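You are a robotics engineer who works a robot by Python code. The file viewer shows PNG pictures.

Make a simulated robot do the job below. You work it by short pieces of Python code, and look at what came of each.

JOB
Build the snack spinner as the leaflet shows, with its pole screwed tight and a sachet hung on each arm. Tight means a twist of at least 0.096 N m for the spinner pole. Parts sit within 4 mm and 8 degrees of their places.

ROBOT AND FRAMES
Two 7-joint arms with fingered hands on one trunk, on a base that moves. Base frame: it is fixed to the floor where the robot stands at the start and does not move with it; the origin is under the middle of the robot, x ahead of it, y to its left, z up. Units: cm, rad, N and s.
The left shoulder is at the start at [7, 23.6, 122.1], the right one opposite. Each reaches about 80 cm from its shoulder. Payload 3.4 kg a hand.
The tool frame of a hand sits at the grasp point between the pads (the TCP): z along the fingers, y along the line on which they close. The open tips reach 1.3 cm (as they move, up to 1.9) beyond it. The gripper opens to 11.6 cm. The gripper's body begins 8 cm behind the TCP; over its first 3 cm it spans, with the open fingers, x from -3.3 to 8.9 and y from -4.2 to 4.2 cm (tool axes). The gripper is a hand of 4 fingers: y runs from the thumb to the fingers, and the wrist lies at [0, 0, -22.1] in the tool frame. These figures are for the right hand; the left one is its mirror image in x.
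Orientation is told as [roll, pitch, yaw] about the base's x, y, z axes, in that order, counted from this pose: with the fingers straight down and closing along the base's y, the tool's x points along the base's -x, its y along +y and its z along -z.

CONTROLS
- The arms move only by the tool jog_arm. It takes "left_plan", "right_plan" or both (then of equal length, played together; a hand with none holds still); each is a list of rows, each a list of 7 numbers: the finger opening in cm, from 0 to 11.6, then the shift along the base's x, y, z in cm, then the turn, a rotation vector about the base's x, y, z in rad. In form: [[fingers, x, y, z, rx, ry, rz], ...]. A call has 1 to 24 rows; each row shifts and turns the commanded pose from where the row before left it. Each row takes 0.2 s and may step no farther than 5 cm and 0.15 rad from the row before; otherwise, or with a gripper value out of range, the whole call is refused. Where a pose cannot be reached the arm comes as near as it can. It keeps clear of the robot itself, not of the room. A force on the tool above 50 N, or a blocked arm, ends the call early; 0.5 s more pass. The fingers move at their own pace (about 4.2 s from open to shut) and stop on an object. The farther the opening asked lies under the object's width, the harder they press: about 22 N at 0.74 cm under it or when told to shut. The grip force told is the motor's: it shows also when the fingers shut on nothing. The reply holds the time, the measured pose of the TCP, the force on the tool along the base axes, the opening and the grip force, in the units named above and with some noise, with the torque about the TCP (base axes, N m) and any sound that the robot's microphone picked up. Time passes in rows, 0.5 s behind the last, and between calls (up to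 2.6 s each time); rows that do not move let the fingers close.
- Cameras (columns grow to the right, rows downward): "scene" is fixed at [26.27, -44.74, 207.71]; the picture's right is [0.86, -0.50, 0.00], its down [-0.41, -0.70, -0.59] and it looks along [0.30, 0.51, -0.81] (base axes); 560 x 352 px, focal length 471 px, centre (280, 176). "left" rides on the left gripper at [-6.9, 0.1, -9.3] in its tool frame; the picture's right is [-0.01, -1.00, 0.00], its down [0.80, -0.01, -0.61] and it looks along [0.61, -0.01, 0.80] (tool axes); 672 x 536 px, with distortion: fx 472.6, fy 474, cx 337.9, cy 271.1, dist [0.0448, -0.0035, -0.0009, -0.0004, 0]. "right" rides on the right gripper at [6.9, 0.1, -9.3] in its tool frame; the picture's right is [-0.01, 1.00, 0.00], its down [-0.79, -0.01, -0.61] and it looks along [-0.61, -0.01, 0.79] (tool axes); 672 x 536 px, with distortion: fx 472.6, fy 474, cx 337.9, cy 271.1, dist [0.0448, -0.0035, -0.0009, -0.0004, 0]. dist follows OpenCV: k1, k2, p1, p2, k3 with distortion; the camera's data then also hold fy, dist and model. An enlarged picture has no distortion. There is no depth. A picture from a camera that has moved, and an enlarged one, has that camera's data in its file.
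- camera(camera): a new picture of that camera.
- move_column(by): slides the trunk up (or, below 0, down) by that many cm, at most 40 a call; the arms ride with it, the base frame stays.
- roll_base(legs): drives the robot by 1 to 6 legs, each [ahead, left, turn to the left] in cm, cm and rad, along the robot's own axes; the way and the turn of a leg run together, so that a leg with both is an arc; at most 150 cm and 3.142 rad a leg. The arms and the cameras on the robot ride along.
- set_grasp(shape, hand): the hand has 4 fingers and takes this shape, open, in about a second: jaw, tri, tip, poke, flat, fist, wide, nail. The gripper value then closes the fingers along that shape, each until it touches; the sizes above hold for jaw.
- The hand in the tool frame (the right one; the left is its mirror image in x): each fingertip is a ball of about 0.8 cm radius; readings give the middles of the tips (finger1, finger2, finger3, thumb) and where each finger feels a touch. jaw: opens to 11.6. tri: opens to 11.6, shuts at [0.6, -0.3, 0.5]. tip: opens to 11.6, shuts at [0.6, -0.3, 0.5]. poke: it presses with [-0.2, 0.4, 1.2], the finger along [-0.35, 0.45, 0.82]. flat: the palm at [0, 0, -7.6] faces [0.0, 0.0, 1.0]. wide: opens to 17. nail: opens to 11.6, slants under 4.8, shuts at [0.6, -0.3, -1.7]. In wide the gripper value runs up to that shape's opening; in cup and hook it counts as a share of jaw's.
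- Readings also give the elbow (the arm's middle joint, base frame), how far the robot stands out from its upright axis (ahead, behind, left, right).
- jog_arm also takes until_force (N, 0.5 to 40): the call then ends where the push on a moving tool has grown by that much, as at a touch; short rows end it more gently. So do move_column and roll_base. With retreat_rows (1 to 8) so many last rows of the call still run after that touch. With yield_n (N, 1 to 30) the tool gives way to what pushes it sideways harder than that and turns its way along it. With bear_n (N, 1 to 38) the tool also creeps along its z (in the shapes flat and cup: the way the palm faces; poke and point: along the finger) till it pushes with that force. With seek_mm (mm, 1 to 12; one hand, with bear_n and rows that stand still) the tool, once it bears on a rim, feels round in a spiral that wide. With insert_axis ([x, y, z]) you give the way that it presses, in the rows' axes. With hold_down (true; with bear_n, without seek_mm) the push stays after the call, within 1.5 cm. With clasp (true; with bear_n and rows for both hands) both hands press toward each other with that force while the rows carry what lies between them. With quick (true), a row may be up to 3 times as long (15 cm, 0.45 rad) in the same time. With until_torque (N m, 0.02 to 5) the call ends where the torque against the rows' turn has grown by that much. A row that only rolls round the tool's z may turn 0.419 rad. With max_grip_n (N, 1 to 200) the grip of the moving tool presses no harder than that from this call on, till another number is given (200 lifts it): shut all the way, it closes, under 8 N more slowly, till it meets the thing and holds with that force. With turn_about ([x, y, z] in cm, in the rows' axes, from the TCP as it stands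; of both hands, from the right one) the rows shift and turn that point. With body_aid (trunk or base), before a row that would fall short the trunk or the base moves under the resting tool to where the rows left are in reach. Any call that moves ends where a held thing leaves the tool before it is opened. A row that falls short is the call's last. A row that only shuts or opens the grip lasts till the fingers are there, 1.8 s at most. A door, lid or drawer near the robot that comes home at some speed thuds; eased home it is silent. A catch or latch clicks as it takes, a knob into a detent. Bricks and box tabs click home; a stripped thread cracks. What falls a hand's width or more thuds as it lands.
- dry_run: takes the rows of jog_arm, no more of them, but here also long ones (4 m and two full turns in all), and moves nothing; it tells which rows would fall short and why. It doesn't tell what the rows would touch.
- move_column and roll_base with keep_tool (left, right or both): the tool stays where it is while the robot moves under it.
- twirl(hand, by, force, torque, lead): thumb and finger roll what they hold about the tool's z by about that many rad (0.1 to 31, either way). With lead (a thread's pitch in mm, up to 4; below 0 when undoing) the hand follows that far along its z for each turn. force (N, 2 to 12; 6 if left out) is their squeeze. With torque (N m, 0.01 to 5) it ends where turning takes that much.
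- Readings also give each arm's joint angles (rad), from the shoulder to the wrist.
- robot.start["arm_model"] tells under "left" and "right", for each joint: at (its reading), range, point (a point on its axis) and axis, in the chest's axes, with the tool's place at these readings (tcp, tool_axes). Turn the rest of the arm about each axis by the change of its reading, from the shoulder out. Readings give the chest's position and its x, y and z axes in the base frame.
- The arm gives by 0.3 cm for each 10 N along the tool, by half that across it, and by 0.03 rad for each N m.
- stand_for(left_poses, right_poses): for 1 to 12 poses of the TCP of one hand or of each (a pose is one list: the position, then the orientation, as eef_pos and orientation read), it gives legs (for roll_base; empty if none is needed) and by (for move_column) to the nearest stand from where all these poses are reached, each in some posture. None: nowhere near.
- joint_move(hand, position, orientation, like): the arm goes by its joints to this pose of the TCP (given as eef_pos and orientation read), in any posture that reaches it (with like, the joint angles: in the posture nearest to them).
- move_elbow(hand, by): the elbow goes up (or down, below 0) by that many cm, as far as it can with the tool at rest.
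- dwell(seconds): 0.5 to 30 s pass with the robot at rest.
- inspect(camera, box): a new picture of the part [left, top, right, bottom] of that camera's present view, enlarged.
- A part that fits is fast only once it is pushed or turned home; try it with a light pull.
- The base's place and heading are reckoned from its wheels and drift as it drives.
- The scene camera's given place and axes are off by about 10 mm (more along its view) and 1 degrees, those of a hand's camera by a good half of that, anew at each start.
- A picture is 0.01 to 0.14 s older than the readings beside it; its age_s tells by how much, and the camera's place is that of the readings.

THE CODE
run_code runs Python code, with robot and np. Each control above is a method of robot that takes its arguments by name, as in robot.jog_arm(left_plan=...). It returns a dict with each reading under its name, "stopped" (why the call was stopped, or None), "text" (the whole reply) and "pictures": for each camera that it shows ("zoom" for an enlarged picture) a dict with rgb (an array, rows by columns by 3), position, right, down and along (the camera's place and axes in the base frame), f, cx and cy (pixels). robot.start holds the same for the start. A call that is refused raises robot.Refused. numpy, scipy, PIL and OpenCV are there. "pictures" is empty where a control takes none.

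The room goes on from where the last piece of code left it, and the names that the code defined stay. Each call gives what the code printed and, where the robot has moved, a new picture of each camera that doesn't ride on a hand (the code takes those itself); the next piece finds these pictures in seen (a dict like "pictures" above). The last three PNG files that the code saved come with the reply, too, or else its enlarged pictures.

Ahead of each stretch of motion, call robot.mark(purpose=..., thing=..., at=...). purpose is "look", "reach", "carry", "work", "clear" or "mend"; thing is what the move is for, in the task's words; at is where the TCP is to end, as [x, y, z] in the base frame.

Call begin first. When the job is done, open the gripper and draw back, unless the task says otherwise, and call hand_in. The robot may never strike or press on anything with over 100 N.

Request:
begin()

```text
The code runs in /workdir/runs/start0.
clock: 0.0
left_eef_pos: [48.5, 27.7, 114.18]
left_orientation: [-0.002, 0.003, 0.0]
left_contact_force: [-0.8, -0.6, 0.3]
left_wrist_torque: [0.01, -0.04, -0.05]
left_gripper_width: 11.58
left_gripper_force: 0.1
left_shape: jaw
left_fingertips: [[-1.89, 6.72, 0.47], [1.84, 6.61, 0.51], [1.94, -6.63, 0.6], [-1.86, -6.6, 0.48]]
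left_joint angles: [1.583, 0.918, -1.136, 1.635, -1.534, 2.011, -0.845]
left_elbow: [25.49, 43.81, 123.45]
right_eef_pos: [54.07, -17.48, 117.39]
right_orientation: [0.001, 0.001, -0.001]
right_contact_force: [-1.1, 0.0, -0.4]
right_wrist_torque: [0.01, 0.0, 0.0]
right_gripper_width: 11.6
right_gripper_force: 0.2
right_shape: jaw
right_fingertips: [[1.94, 6.64, 0.57], [-1.97, 6.55, 0.43], [-1.9, -6.51, 0.52], [1.88, -6.58, 0.52]]
right_joint angles: [1.716, 0.503, -1.213, 1.243, -1.588, 2.012, 2.33]
right_elbow: [31.89, -34.45, 126.53]
trunk travel left (down, up): [-72.7, 21.3]
robot x, y, heading: [0.04, 0.36, -0.003]
stands out: [59.2, 26.3, 51.2, 41.8]
chest position: [0.46, 0.11, 122.08]
chest axes: [[1.0, 0.0, -0.0032], [0.0, 1.0, -0.0005], [0.0032, 0.0005, 1.0]]
at 0 s; pictures: scene
```

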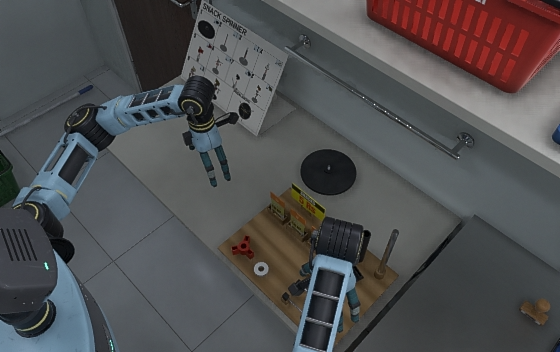

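```python
from PIL import Image
import json
def save(p,name): Image.fromarray(np.asarray(p['rgb']).astype(np.uint8)).save(name)
print(robot.start.keys())
print(robot.start['arm_model'])
r=robot.inspect(camera='scene',box=[170,0,310,140]); z=r['pictures']['zoom']; print(r['text']); save(z,'a.png'); print(z['rgb'].shape)
r=robot.inspect(camera='scene',box=[210,140,420,340]); z2=r['pictures']['zoom']; save(z2,'b.png')
```

```text
dict_keys(['stopped', 'text', 'clock', 'left_eef_pos', 'left_orientation', 'left_contact_force', 'left_wrist_torque', 'left_gripper_width', 'left_gripper_force', 'left_shape', 'left_fingertips', 'left_joint angles', 'left_elbow', 'right_eef_pos', 'right_orientation', 'right_contact_force', 'right_wrist_torque', 'right_gripper_width', 'right_gripper_force', 'right_shape', 'right_fingertips', 'right_joint angles', 'right_elbow', 'trunk travel left (down, up)', 'robot x, y, heading', 'stands out', 'chest position', 'chest axes', 'pictures', 'arm_model'])
{'left': {'at': [1.58319, 0.91892, -1.13691, 1.63468, -1.5338, 2.01132, -0.84491], 'range': [[-1.15192, 2.96706], [-0.40143, 2.56563], [-2.56563, 2.56563], [0.03491, 2.51327], [-2.86234, 2.86234], [-2.00713, 2.00713], [-3.00197, 3.00197]], 'point': [[6.61, 16.86, 0.04], [6.61, 23.55, 0.04], [11.58, 30.08, 0.12], [25.25, 43.71, 1.55], [33.66, 40.06, 5.83], [47.58, 27.67, 14.7], [47.61, 27.67, 9.2]], 'axis': [[0.0, -1.0, -0.0005], [-0.0156, -0.0005, 0.9999], [-0.6067, -0.7949, -0.0098], [0.3483, -0.2546, -0.9021], [-0.6745, 0.6003, -0.4298], [0.6635, 0.7482, 0.0039], [-0.0054, -0.0004, 1.0]], 'slides': [False, False, False, False, False, False, False], 'tcp': [47.7, 27.68, -7.44], 'tool_axes': [[-1.0, -0.0004, -0.0054], [-0.0004, 1.0, 0.0004], [0.0054, 0.0004, -1.0]]}, 'right': {'at': [1.71496, 0.50196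, -1.2137, 1.24198, -1.58825, 2.01236, 2.33036], 'range': [[-1.15192, 2.96706], [-0.40143, 2.56563], [-2.56563, 2.56563], [0.03491, 2.51327], [-2.86234, 2.86234], [-2.00713, 2.00713], [-3.00197, 3.00197]], 'point': [[6.61, -16.97, 0.02], [6.61, -23.66, 0.02], [13.72, -27.61, 1.07], [31.45, -34.47, 4.72], [39.79, -30.5, 8.88], [53.27, -17.66, 17.79], [53.31, -17.66, 12.29]], 'axis': [[0.0, -1.0, -0.0005], [0.1469, 0.0005, -0.9892], [0.8672, -0.4811, 0.1286], [-0.3039, -0.3068, 0.9019], [0.6534, 0.6218, 0.4317], [-0.6879, 0.7258, -0.0042], [0.0064, 0.0003, -1.0]], 'slides': [False, False, False, False, False, False, False], 'tcp': [53.41, -17.66, -4.35], 'tool_axes': [[-1.0, 0.001, -0.0064], [0.001, 1.0, 0.0003], [0.0064, 0.0003, -1.0]]}}
2.51 times; it has an f, cx and cy of its own
(352, 560, 3)
at 0 s; pictures: a.png, b.png
```

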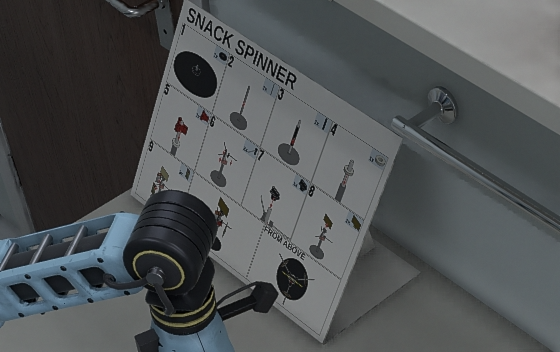

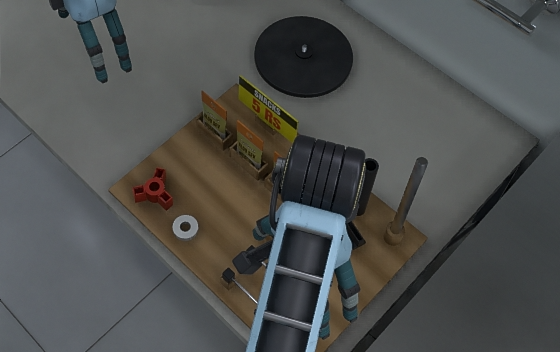

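```python
L0=robot.camera(camera='left')['pictures']['left']; save(L0,'a.png')
R0=robot.camera(camera='right')['pictures']['right']; save(R0,'b.png')
S0=robot.camera(camera='scene')['pictures']['scene']
for p in (L0,R0,S0): print({k:v for k,v in p.items() if k!='rgb'})
r=robot.inspect(camera='scene',box=[180,10,285,76]); z=r['pictures']['zoom']; print(r['text']); 
Image.fromarray(z['rgb']).resize((1120,704),Image.LANCZOS).save('c.png')
```

```text
{'position': array([ 55.47,  27.88, 123.54]), 'right': array([ 8.7e-03, -1.0e+00, -7.0e-04]), 'down': array([-0.7942, -0.0074,  0.6076]), 'along': array([-0.6077, -0.0047, -0.7942]), 'f': 472.6, 'cx': 337.9, 'cy': 271.1, 'fy': 474.0, 'dist': array([ 0.0448, -0.0035, -0.0009, -0.0004,  0.    ]), 'model': 'radial', 'age_s': 0.043}
{'position': array([ 47.23, -17.46, 126.63]), 'right': array([9.000e-03, 9.999e-01, 3.000e-04]), 'down': array([ 0.7947, -0.0074,  0.6069]), 'along': array([ 0.6069, -0.0053, -0.7947]), 'f': 472.6, 'cx': 337.9, 'cy': 271.1, 'fy': 474.0, 'dist': array([ 0.0448, -0.0035, -0.0009, -0.0004,  0.    ]), 'model': 'radial', 'age_s': 0.033}
{'position': array([ 26.27, -44.74, 207.71]), 'right': array([ 0.8644, -0.5027,  0.    ]), 'down': array([-0.406 , -0.6981, -0.5897]), 'along': array([ 0.2965,  0.5098, -0.8076]), 'f': 471.2, 'cx': 280.0, 'cy': 176.0, 'age_s': 0.033}
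5.33 times; it has an f, cx and cy of its own
at 0 s; pictures: a.png, b.png, c.png
```

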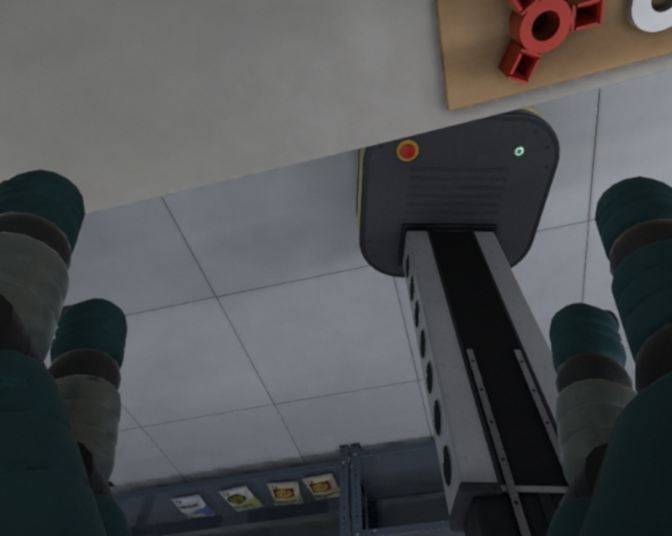

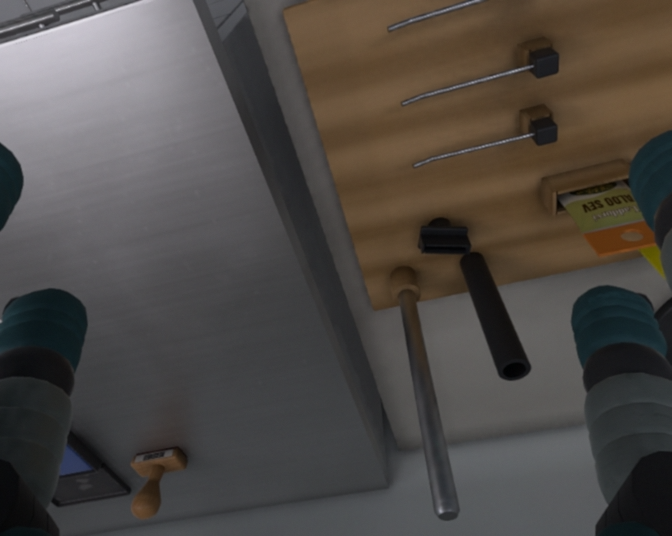

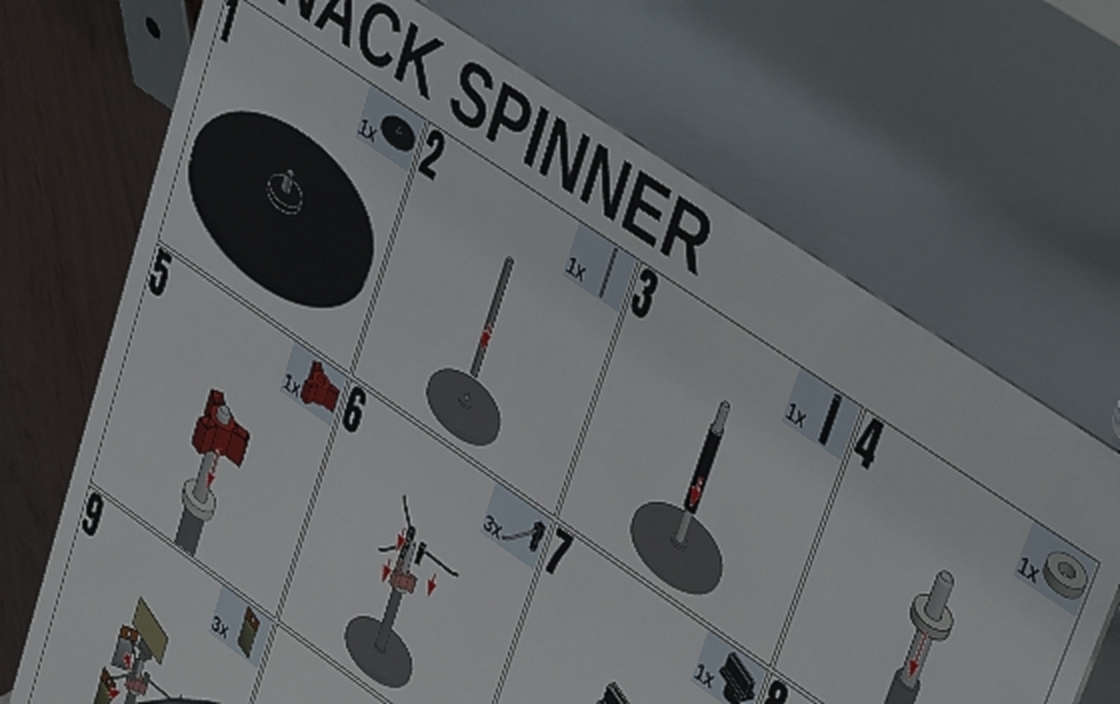

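```python
def zoom(cam,box,name,k=2,gain=1.0):
    r=robot.inspect(camera=cam,box=box); z=r['pictures']['zoom']
    a=np.clip(z['rgb'].astype(float)*gain,0,255).astype(np.uint8)
    im=Image.fromarray(a); im.resize((int(im.width*k),int(im.height*k)),Image.LANCZOS).save(name)
    return z
z=zoom('scene',[180,35,273,93],'a.png',2.5,1.8)
z=zoom('scene',[205,72,298,130],'b.png',2.5,1.8)
z=zoom('scene',[190,10,283,68],'c.png',2.5,1.8)
```

```text
at 0 s; pictures: a.png, b.png, c.png
```

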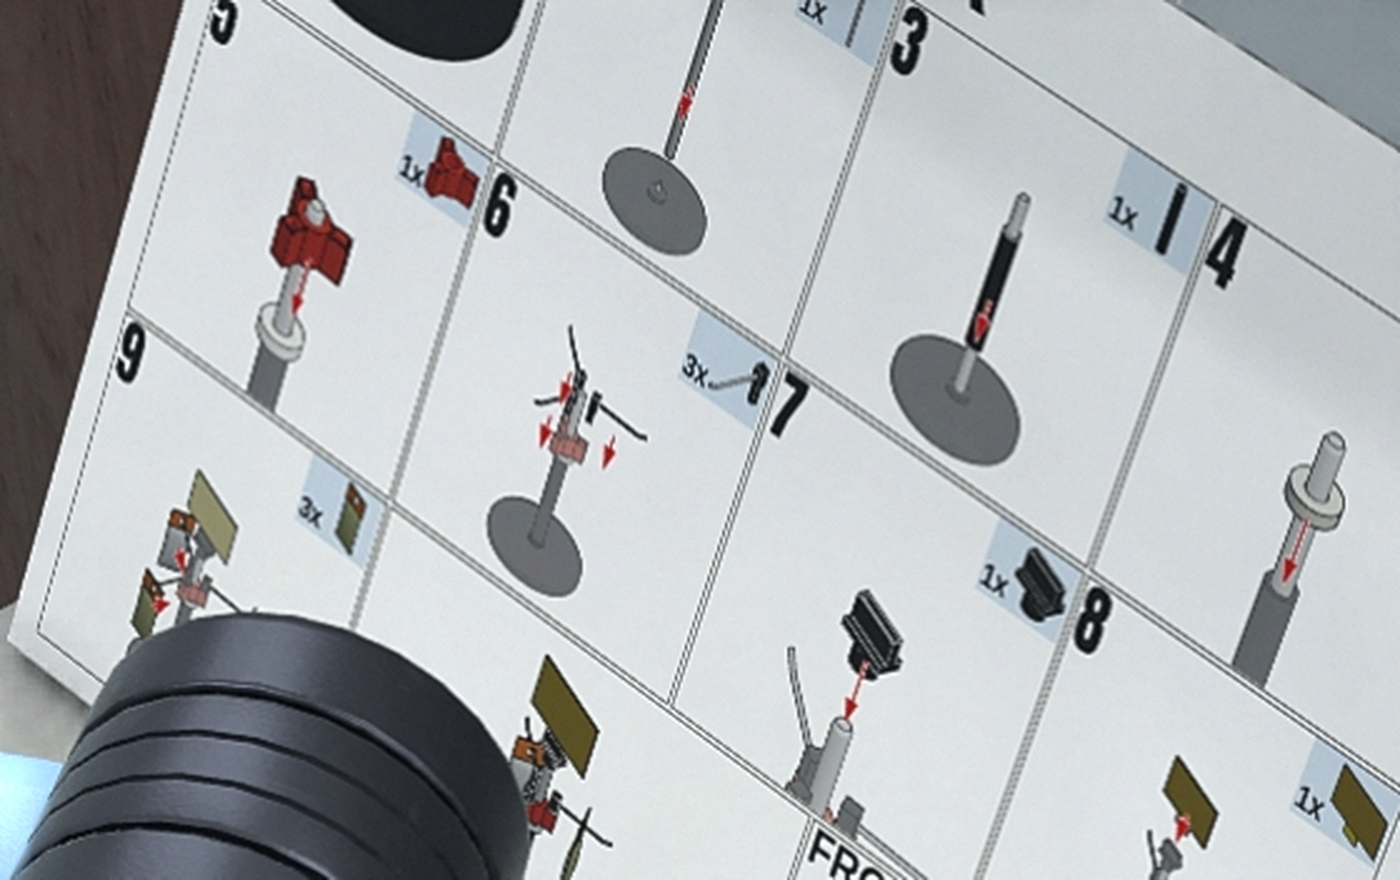

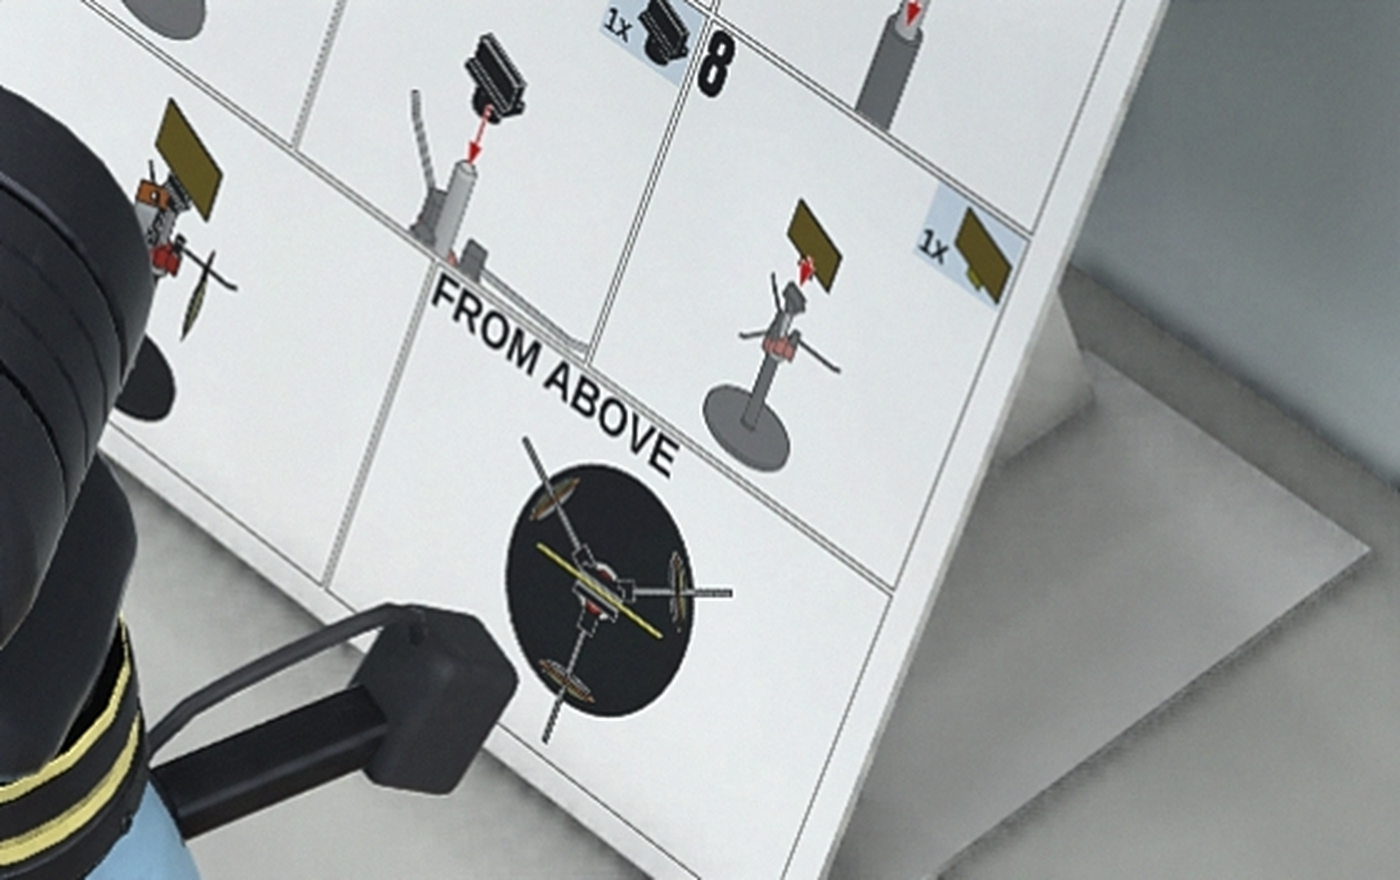

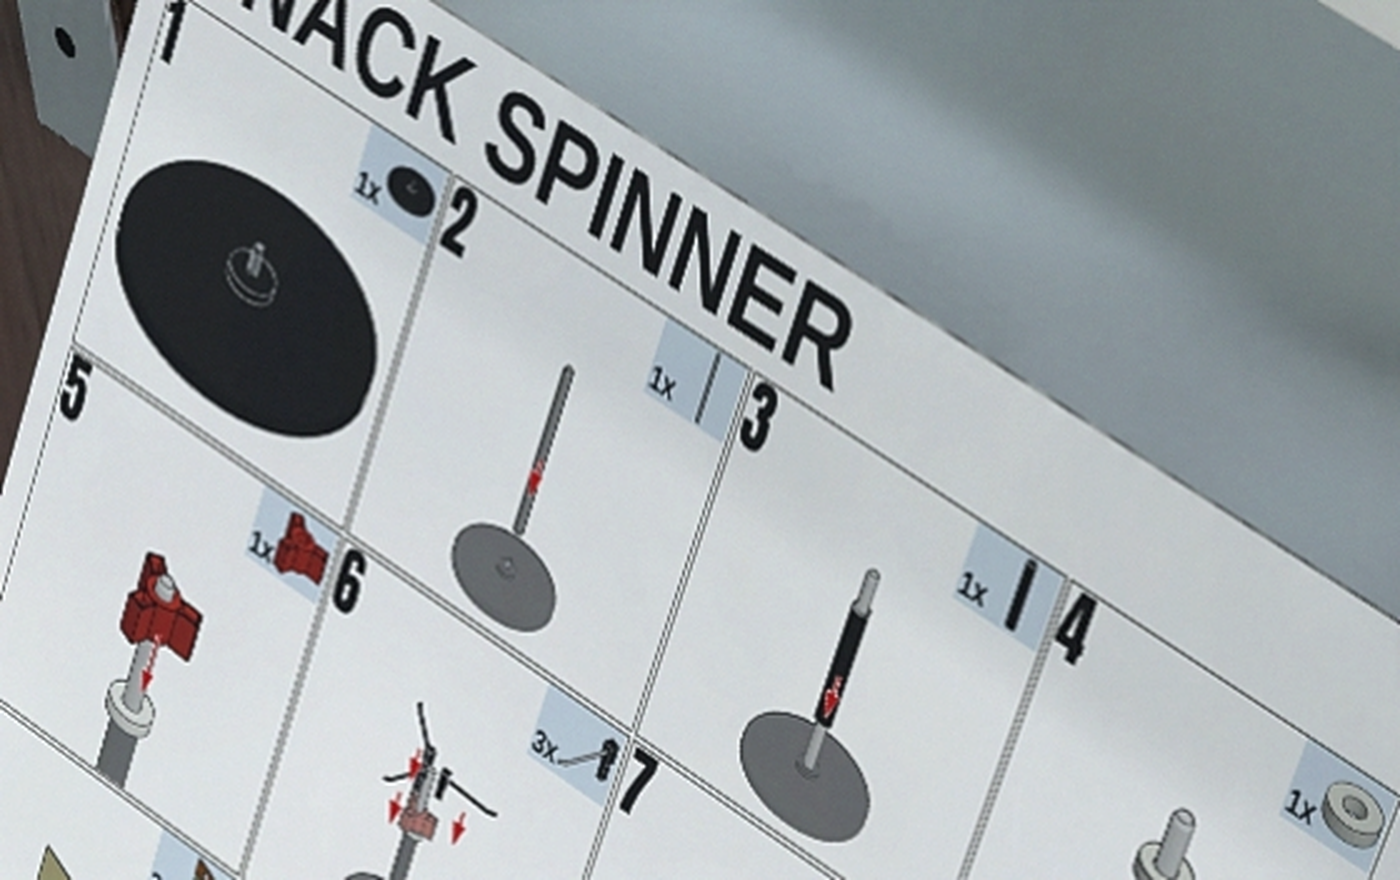

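```python
Z={}
Z['s1']=zoom('scene',[215,225,308,283],'a.png',2.5,1.6)
Z['s2']=zoom('scene',[255,178,348,236],'b.png',2.5,1.6)
Z['s3']=zoom('scene',[283,143,376,201],'c.png',2.5,1.8)
```

```text
at 0 s; pictures: a.png, b.png, c.png
```

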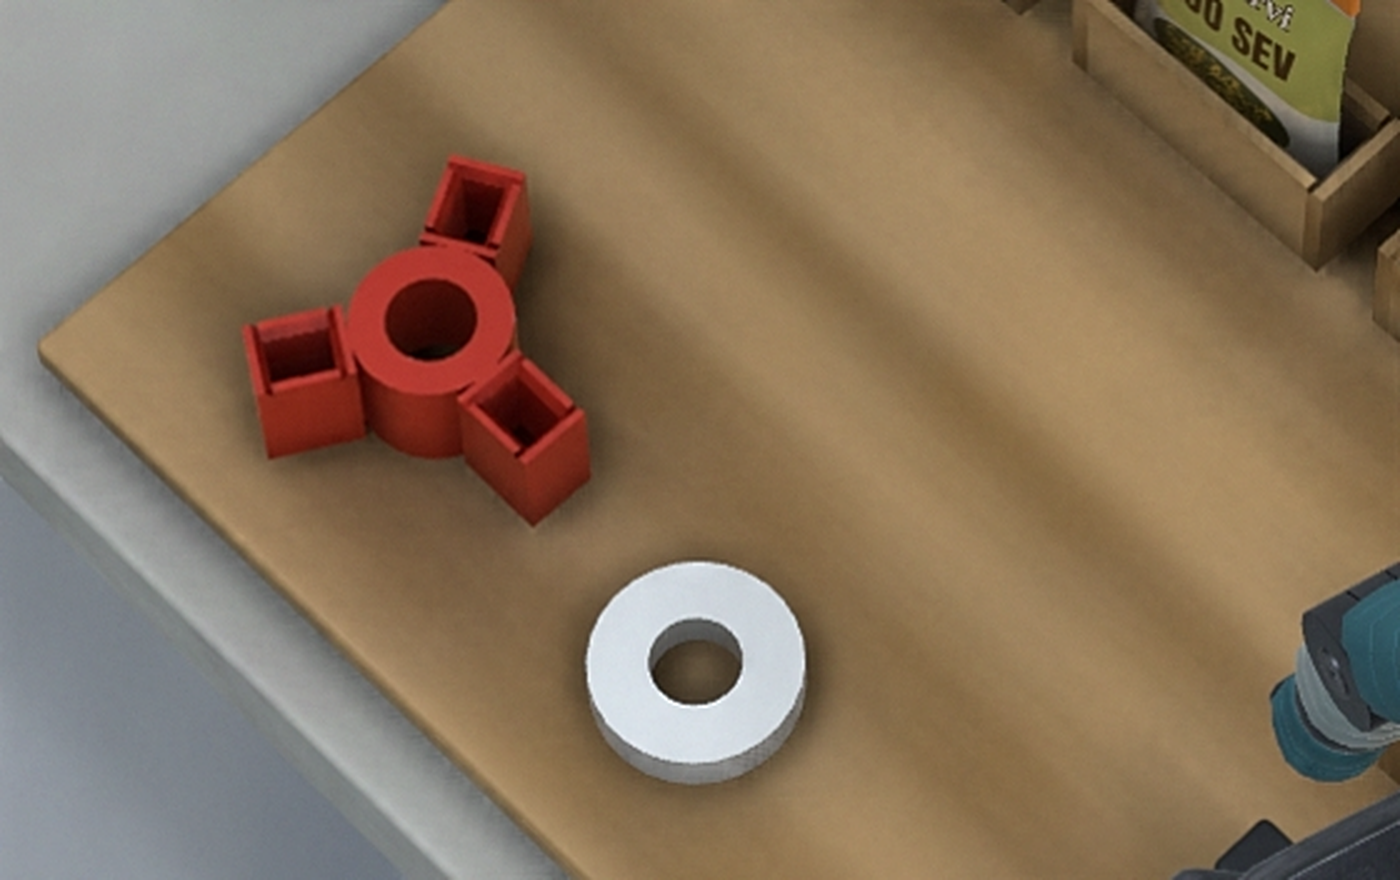

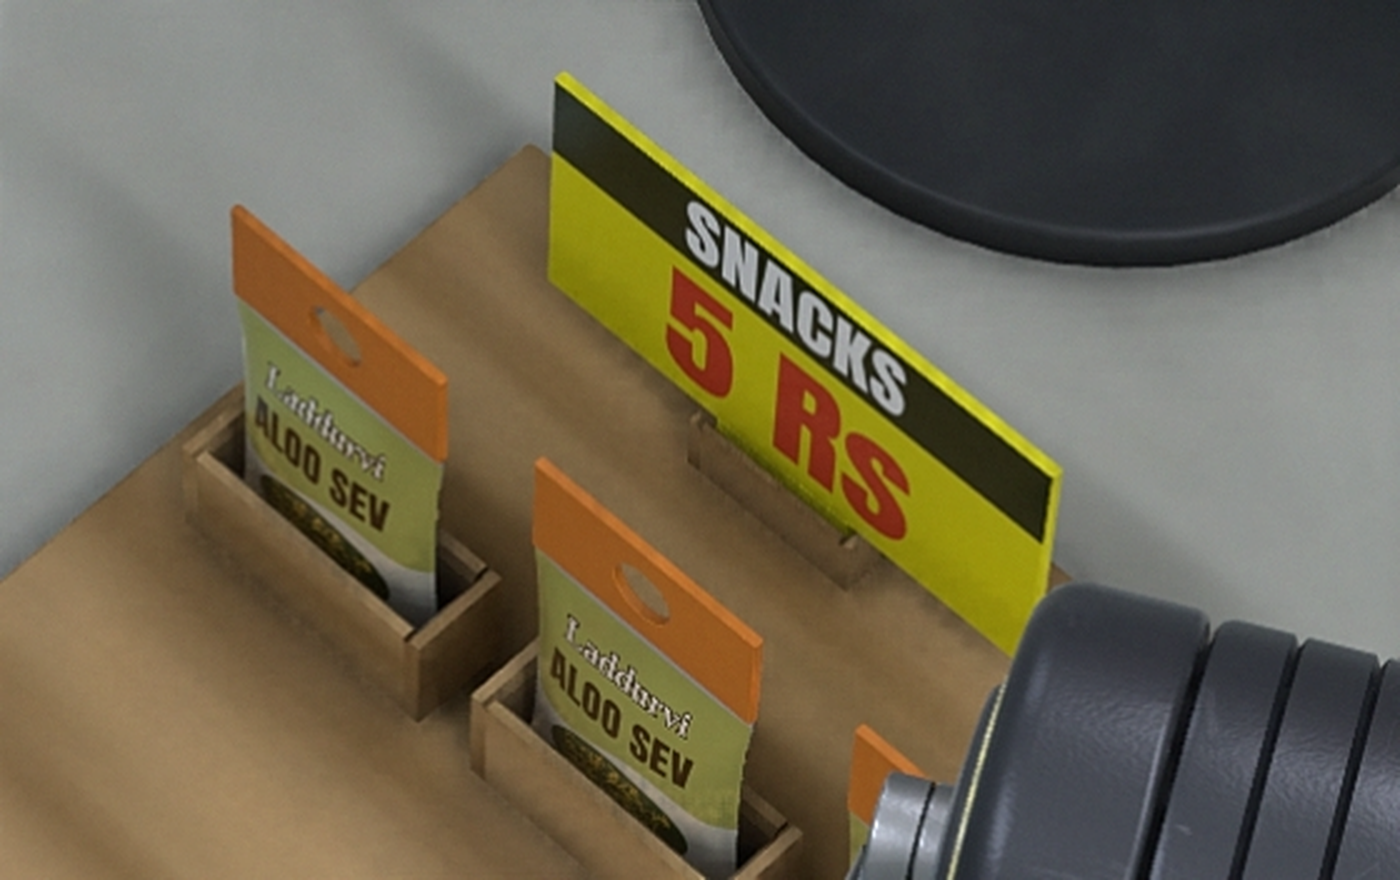

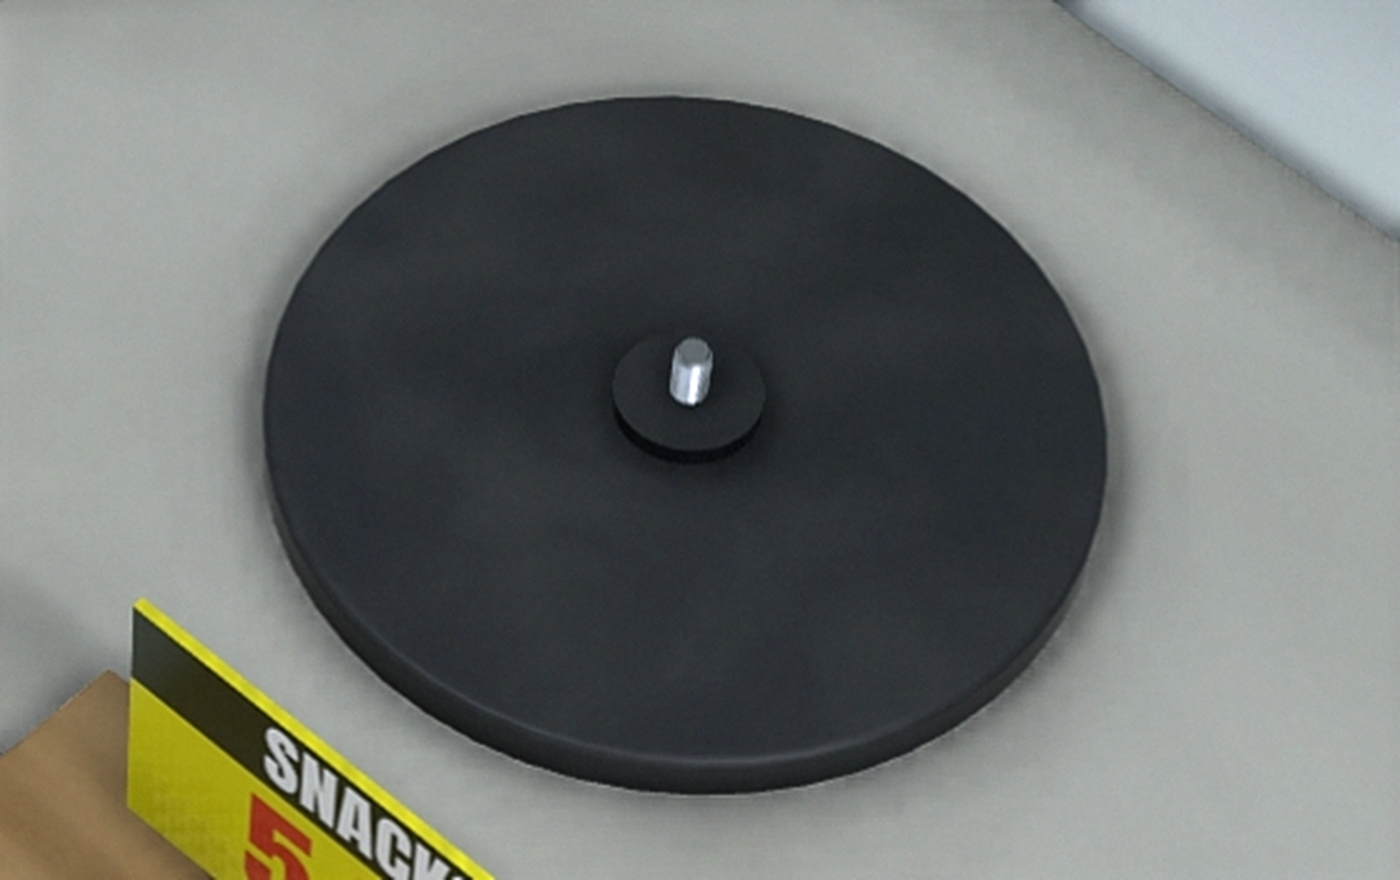

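```python
Z['s4']=zoom('scene',[325,222,425,285],'a.png',2.5,1.8)
Z['r1']=zoom('right',[370,0,594,179],'b.png',2,1.5)
Z['r2']=zoom('right',[370,190,538,324],'c.png',2,2)
```

```text
at 0 s; pictures: a.png, b.png, c.png
```

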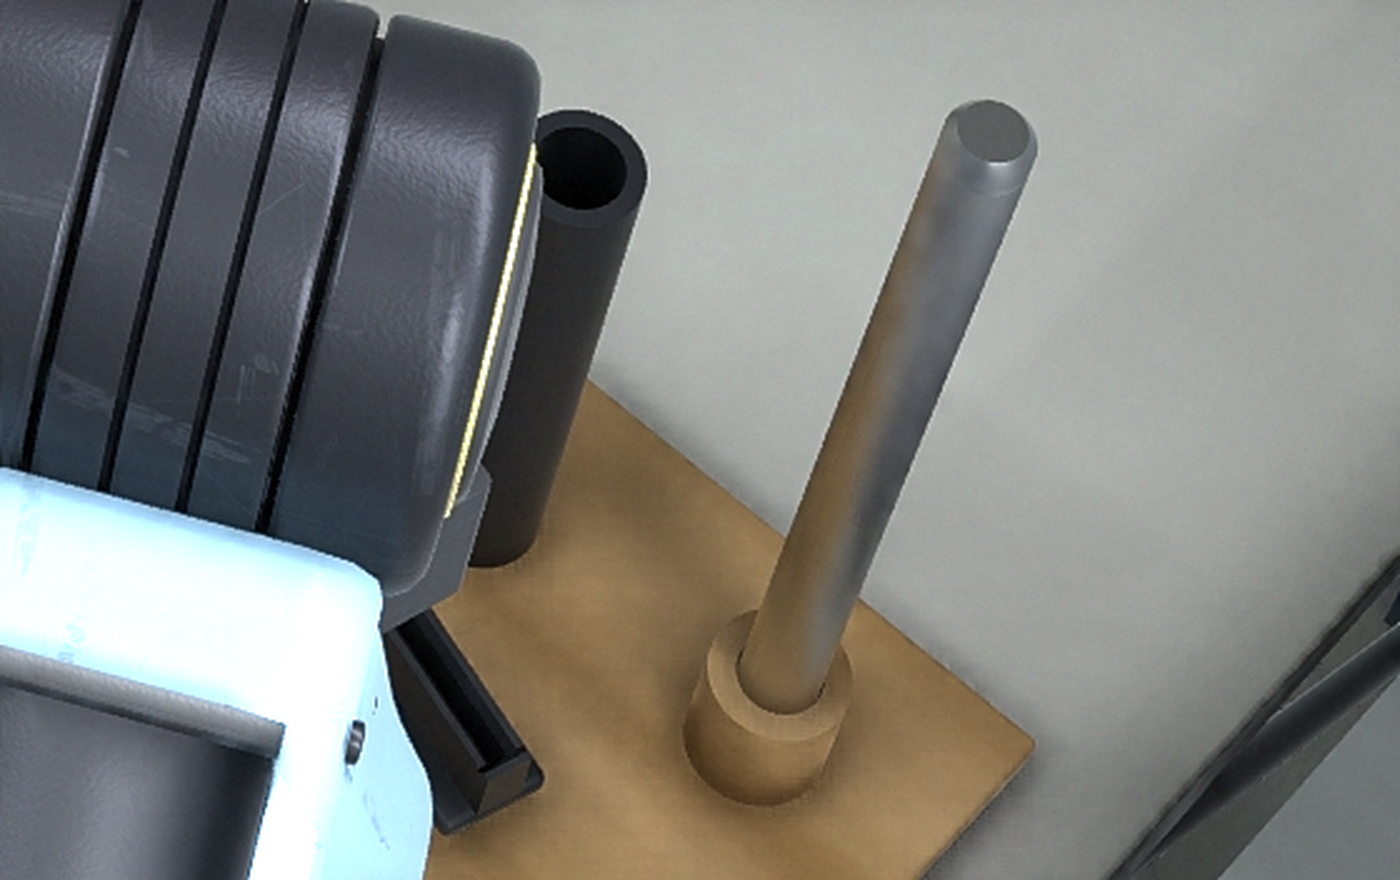

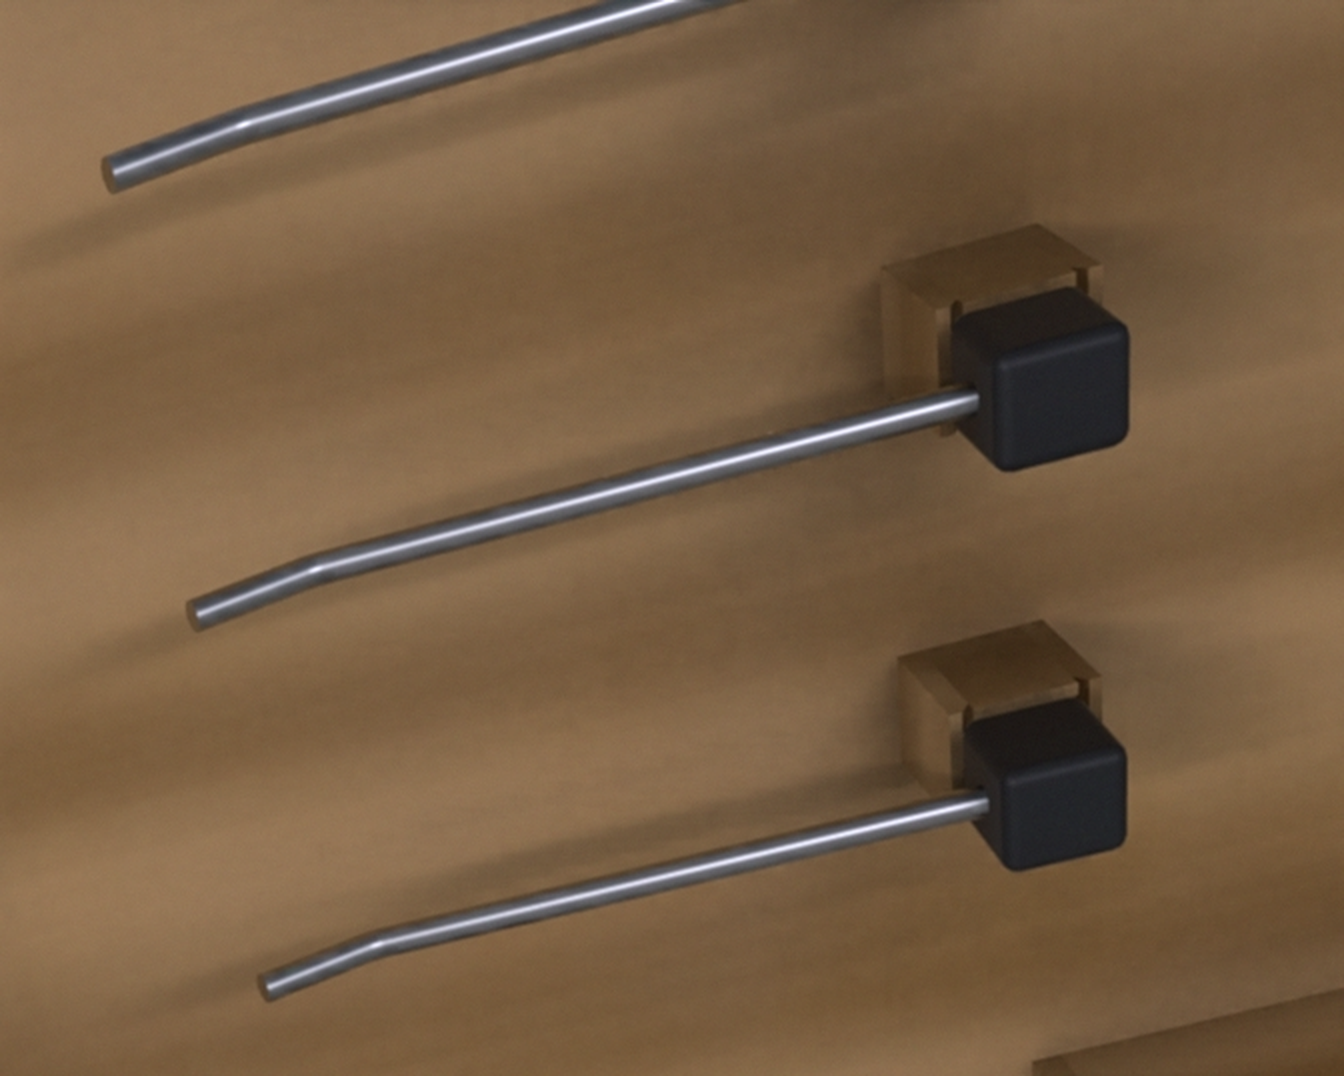

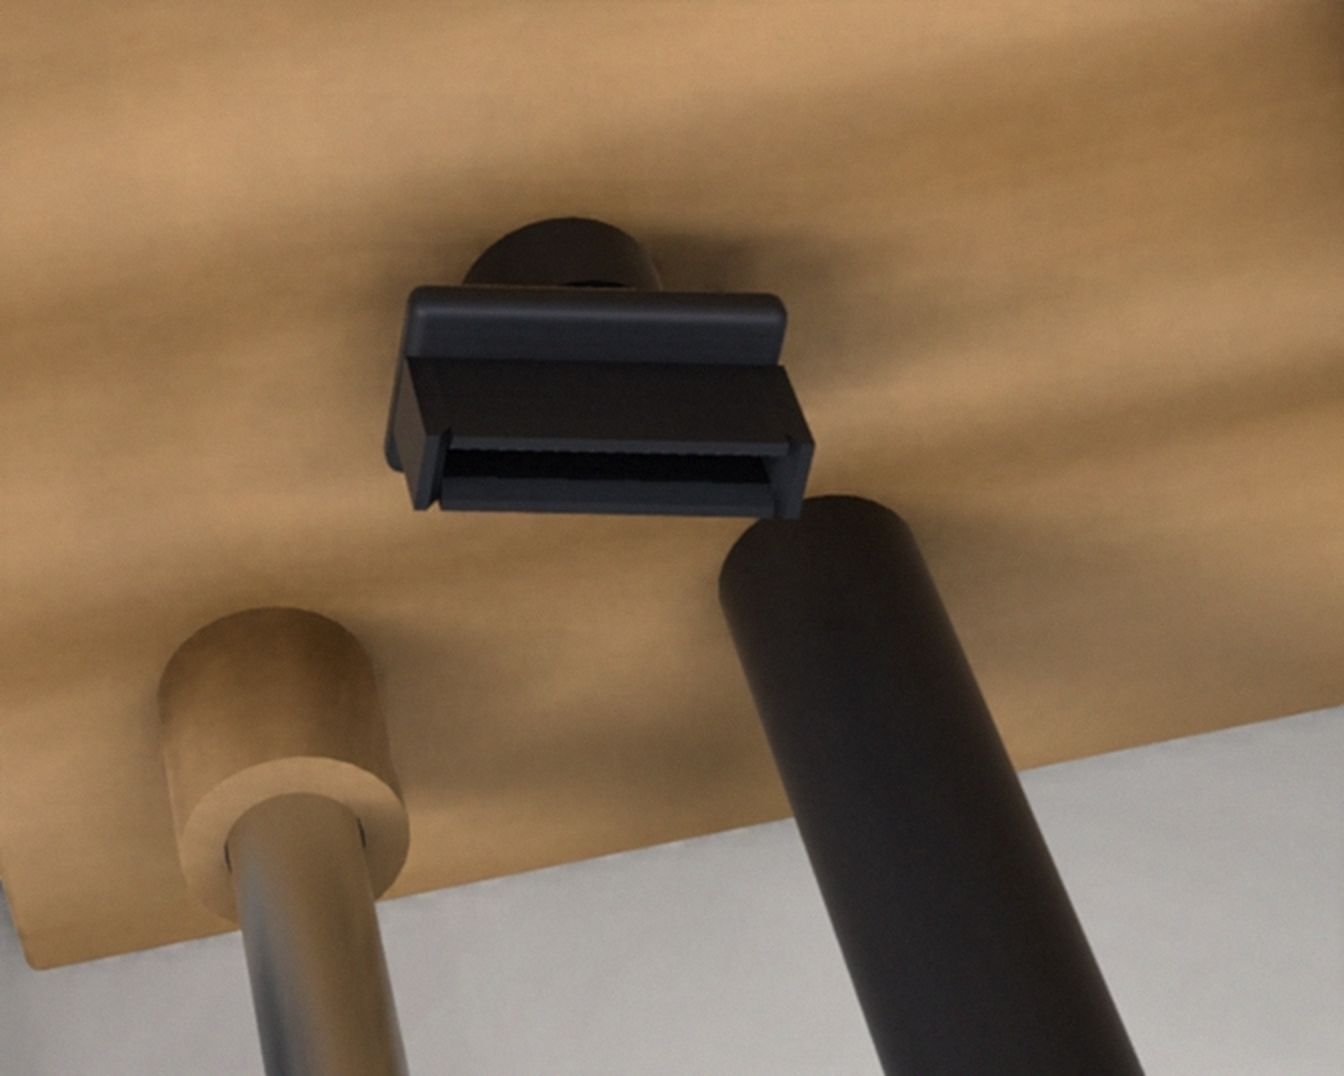

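```python
Z['r3']=zoom('right',[380,330,630,530],'a.png',2,1.6)
Z['l1']=zoom('left',[430,0,672,193],'b.png',2,1.4)
Z['r4']=zoom('right',[510,140,672,270],'c.png',2,1.6)
for k in Z: print(k,{kk:v for kk,v in Z[k].items() if kk!='rgb'})
```

```text
s1 {'position': array([ 26.27, -44.74, 207.71]), 'right': array([ 0.8644, -0.5027,  0.    ]), 'down': array([-0.406 , -0.6981, -0.5897]), 'along': array([ 0.2965,  0.5098, -0.8076]), 'f': 2837.4, 'cx': 391.4, 'cy': -293.7, 'age_s': 0.033}
s2 {'position': array([ 26.27, -44.74, 207.71]), 'right': array([ 0.8644, -0.5027,  0.    ]), 'down': array([-0.406 , -0.6981, -0.5897]), 'along': array([ 0.2965,  0.5098, -0.8076]), 'f': 2837.4, 'cx': 150.5, 'cy': -10.7, 'age_s': 0.033}
s3 {'position': array([ 26.27, -44.74, 207.71]), 'right': array([ 0.8644, -0.5027,  0.    ]), 'down': array([-0.406 , -0.6981, -0.5897]), 'along': array([ 0.2965,  0.5098, -0.8076]), 'f': 2837.4, 'cx': -18.1, 'cy': 200.1, 'age_s': 0.033}
s4 {'position': array([ 26.27, -44.74, 207.71]), 'right': array([ 0.8644, -0.5027,  0.    ]), 'down': array([-0.406 , -0.6981, -0.5897]), 'along': array([ 0.2965,  0.5098, -0.8076]), 'f': 2632.8, 'cx': -250.8, 'cy': -257.0, 'age_s': 0.033}
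r1 {'position': array([ 47.23, -17.46, 126.63]), 'right': array([9.000e-03, 9.999e-01, 3.000e-04]), 'down': array([ 0.7947, -0.0074,  0.6069]), 'along': array([ 0.6069, -0.0053, -0.7947]), 'f': 1437.4, 'cx': -96.3, 'cy': 810.6, 'age_s': 0.033}
r2 {'position': array([ 47.23, -17.46, 126.63]), 'right': array([9.000e-03, 9.999e-01, 3.000e-04]), 'down': array([ 0.7947, -0.0074,  0.6069]), 'along': array([ 0.6069, -0.0053, -0.7947]), 'f': 1904.1, 'cx': -128.8, 'cy': 324.9, 'age_s': 0.033}
r3 {'position': array([ 47.23, -17.46, 126.63]), 'right': array([9.000e-03, 9.999e-01, 3.000e-04]), 'down': array([ 0.7947, -0.0074,  0.6069]), 'along': array([ 0.6069, -0.0053, -0.7947]), 'f': 1288.2, 'cx': -112.8, 'cy': -158.2, 'age_s': 0.033}
l1 {'position': array([ 55.47,  27.88, 123.54]), 'right': array([ 8.7e-03, -1.0e+00, -7.0e-04]), 'down': array([-0.7942, -0.0074,  0.6076]), 'along': array([-0.6077, -0.0047, -0.7942]), 'f': 1338.3, 'cx': -255.7, 'cy': 752.7, 'age_s': 0.043}
r4 {'position': array([ 47.23, -17.46, 126.63]), 'right': array([9.000e-03, 9.999e-01, 3.000e-04]), 'down': array([ 0.7947, -0.0074,  0.6069]), 'along': array([ 0.6069, -0.0053, -0.7947]), 'f': 1977.0, 'cx': -705.9, 'cy': 541.2, 'age_s': 0.033}
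at 0 s; pictures: a.png, b.png, c.png
```

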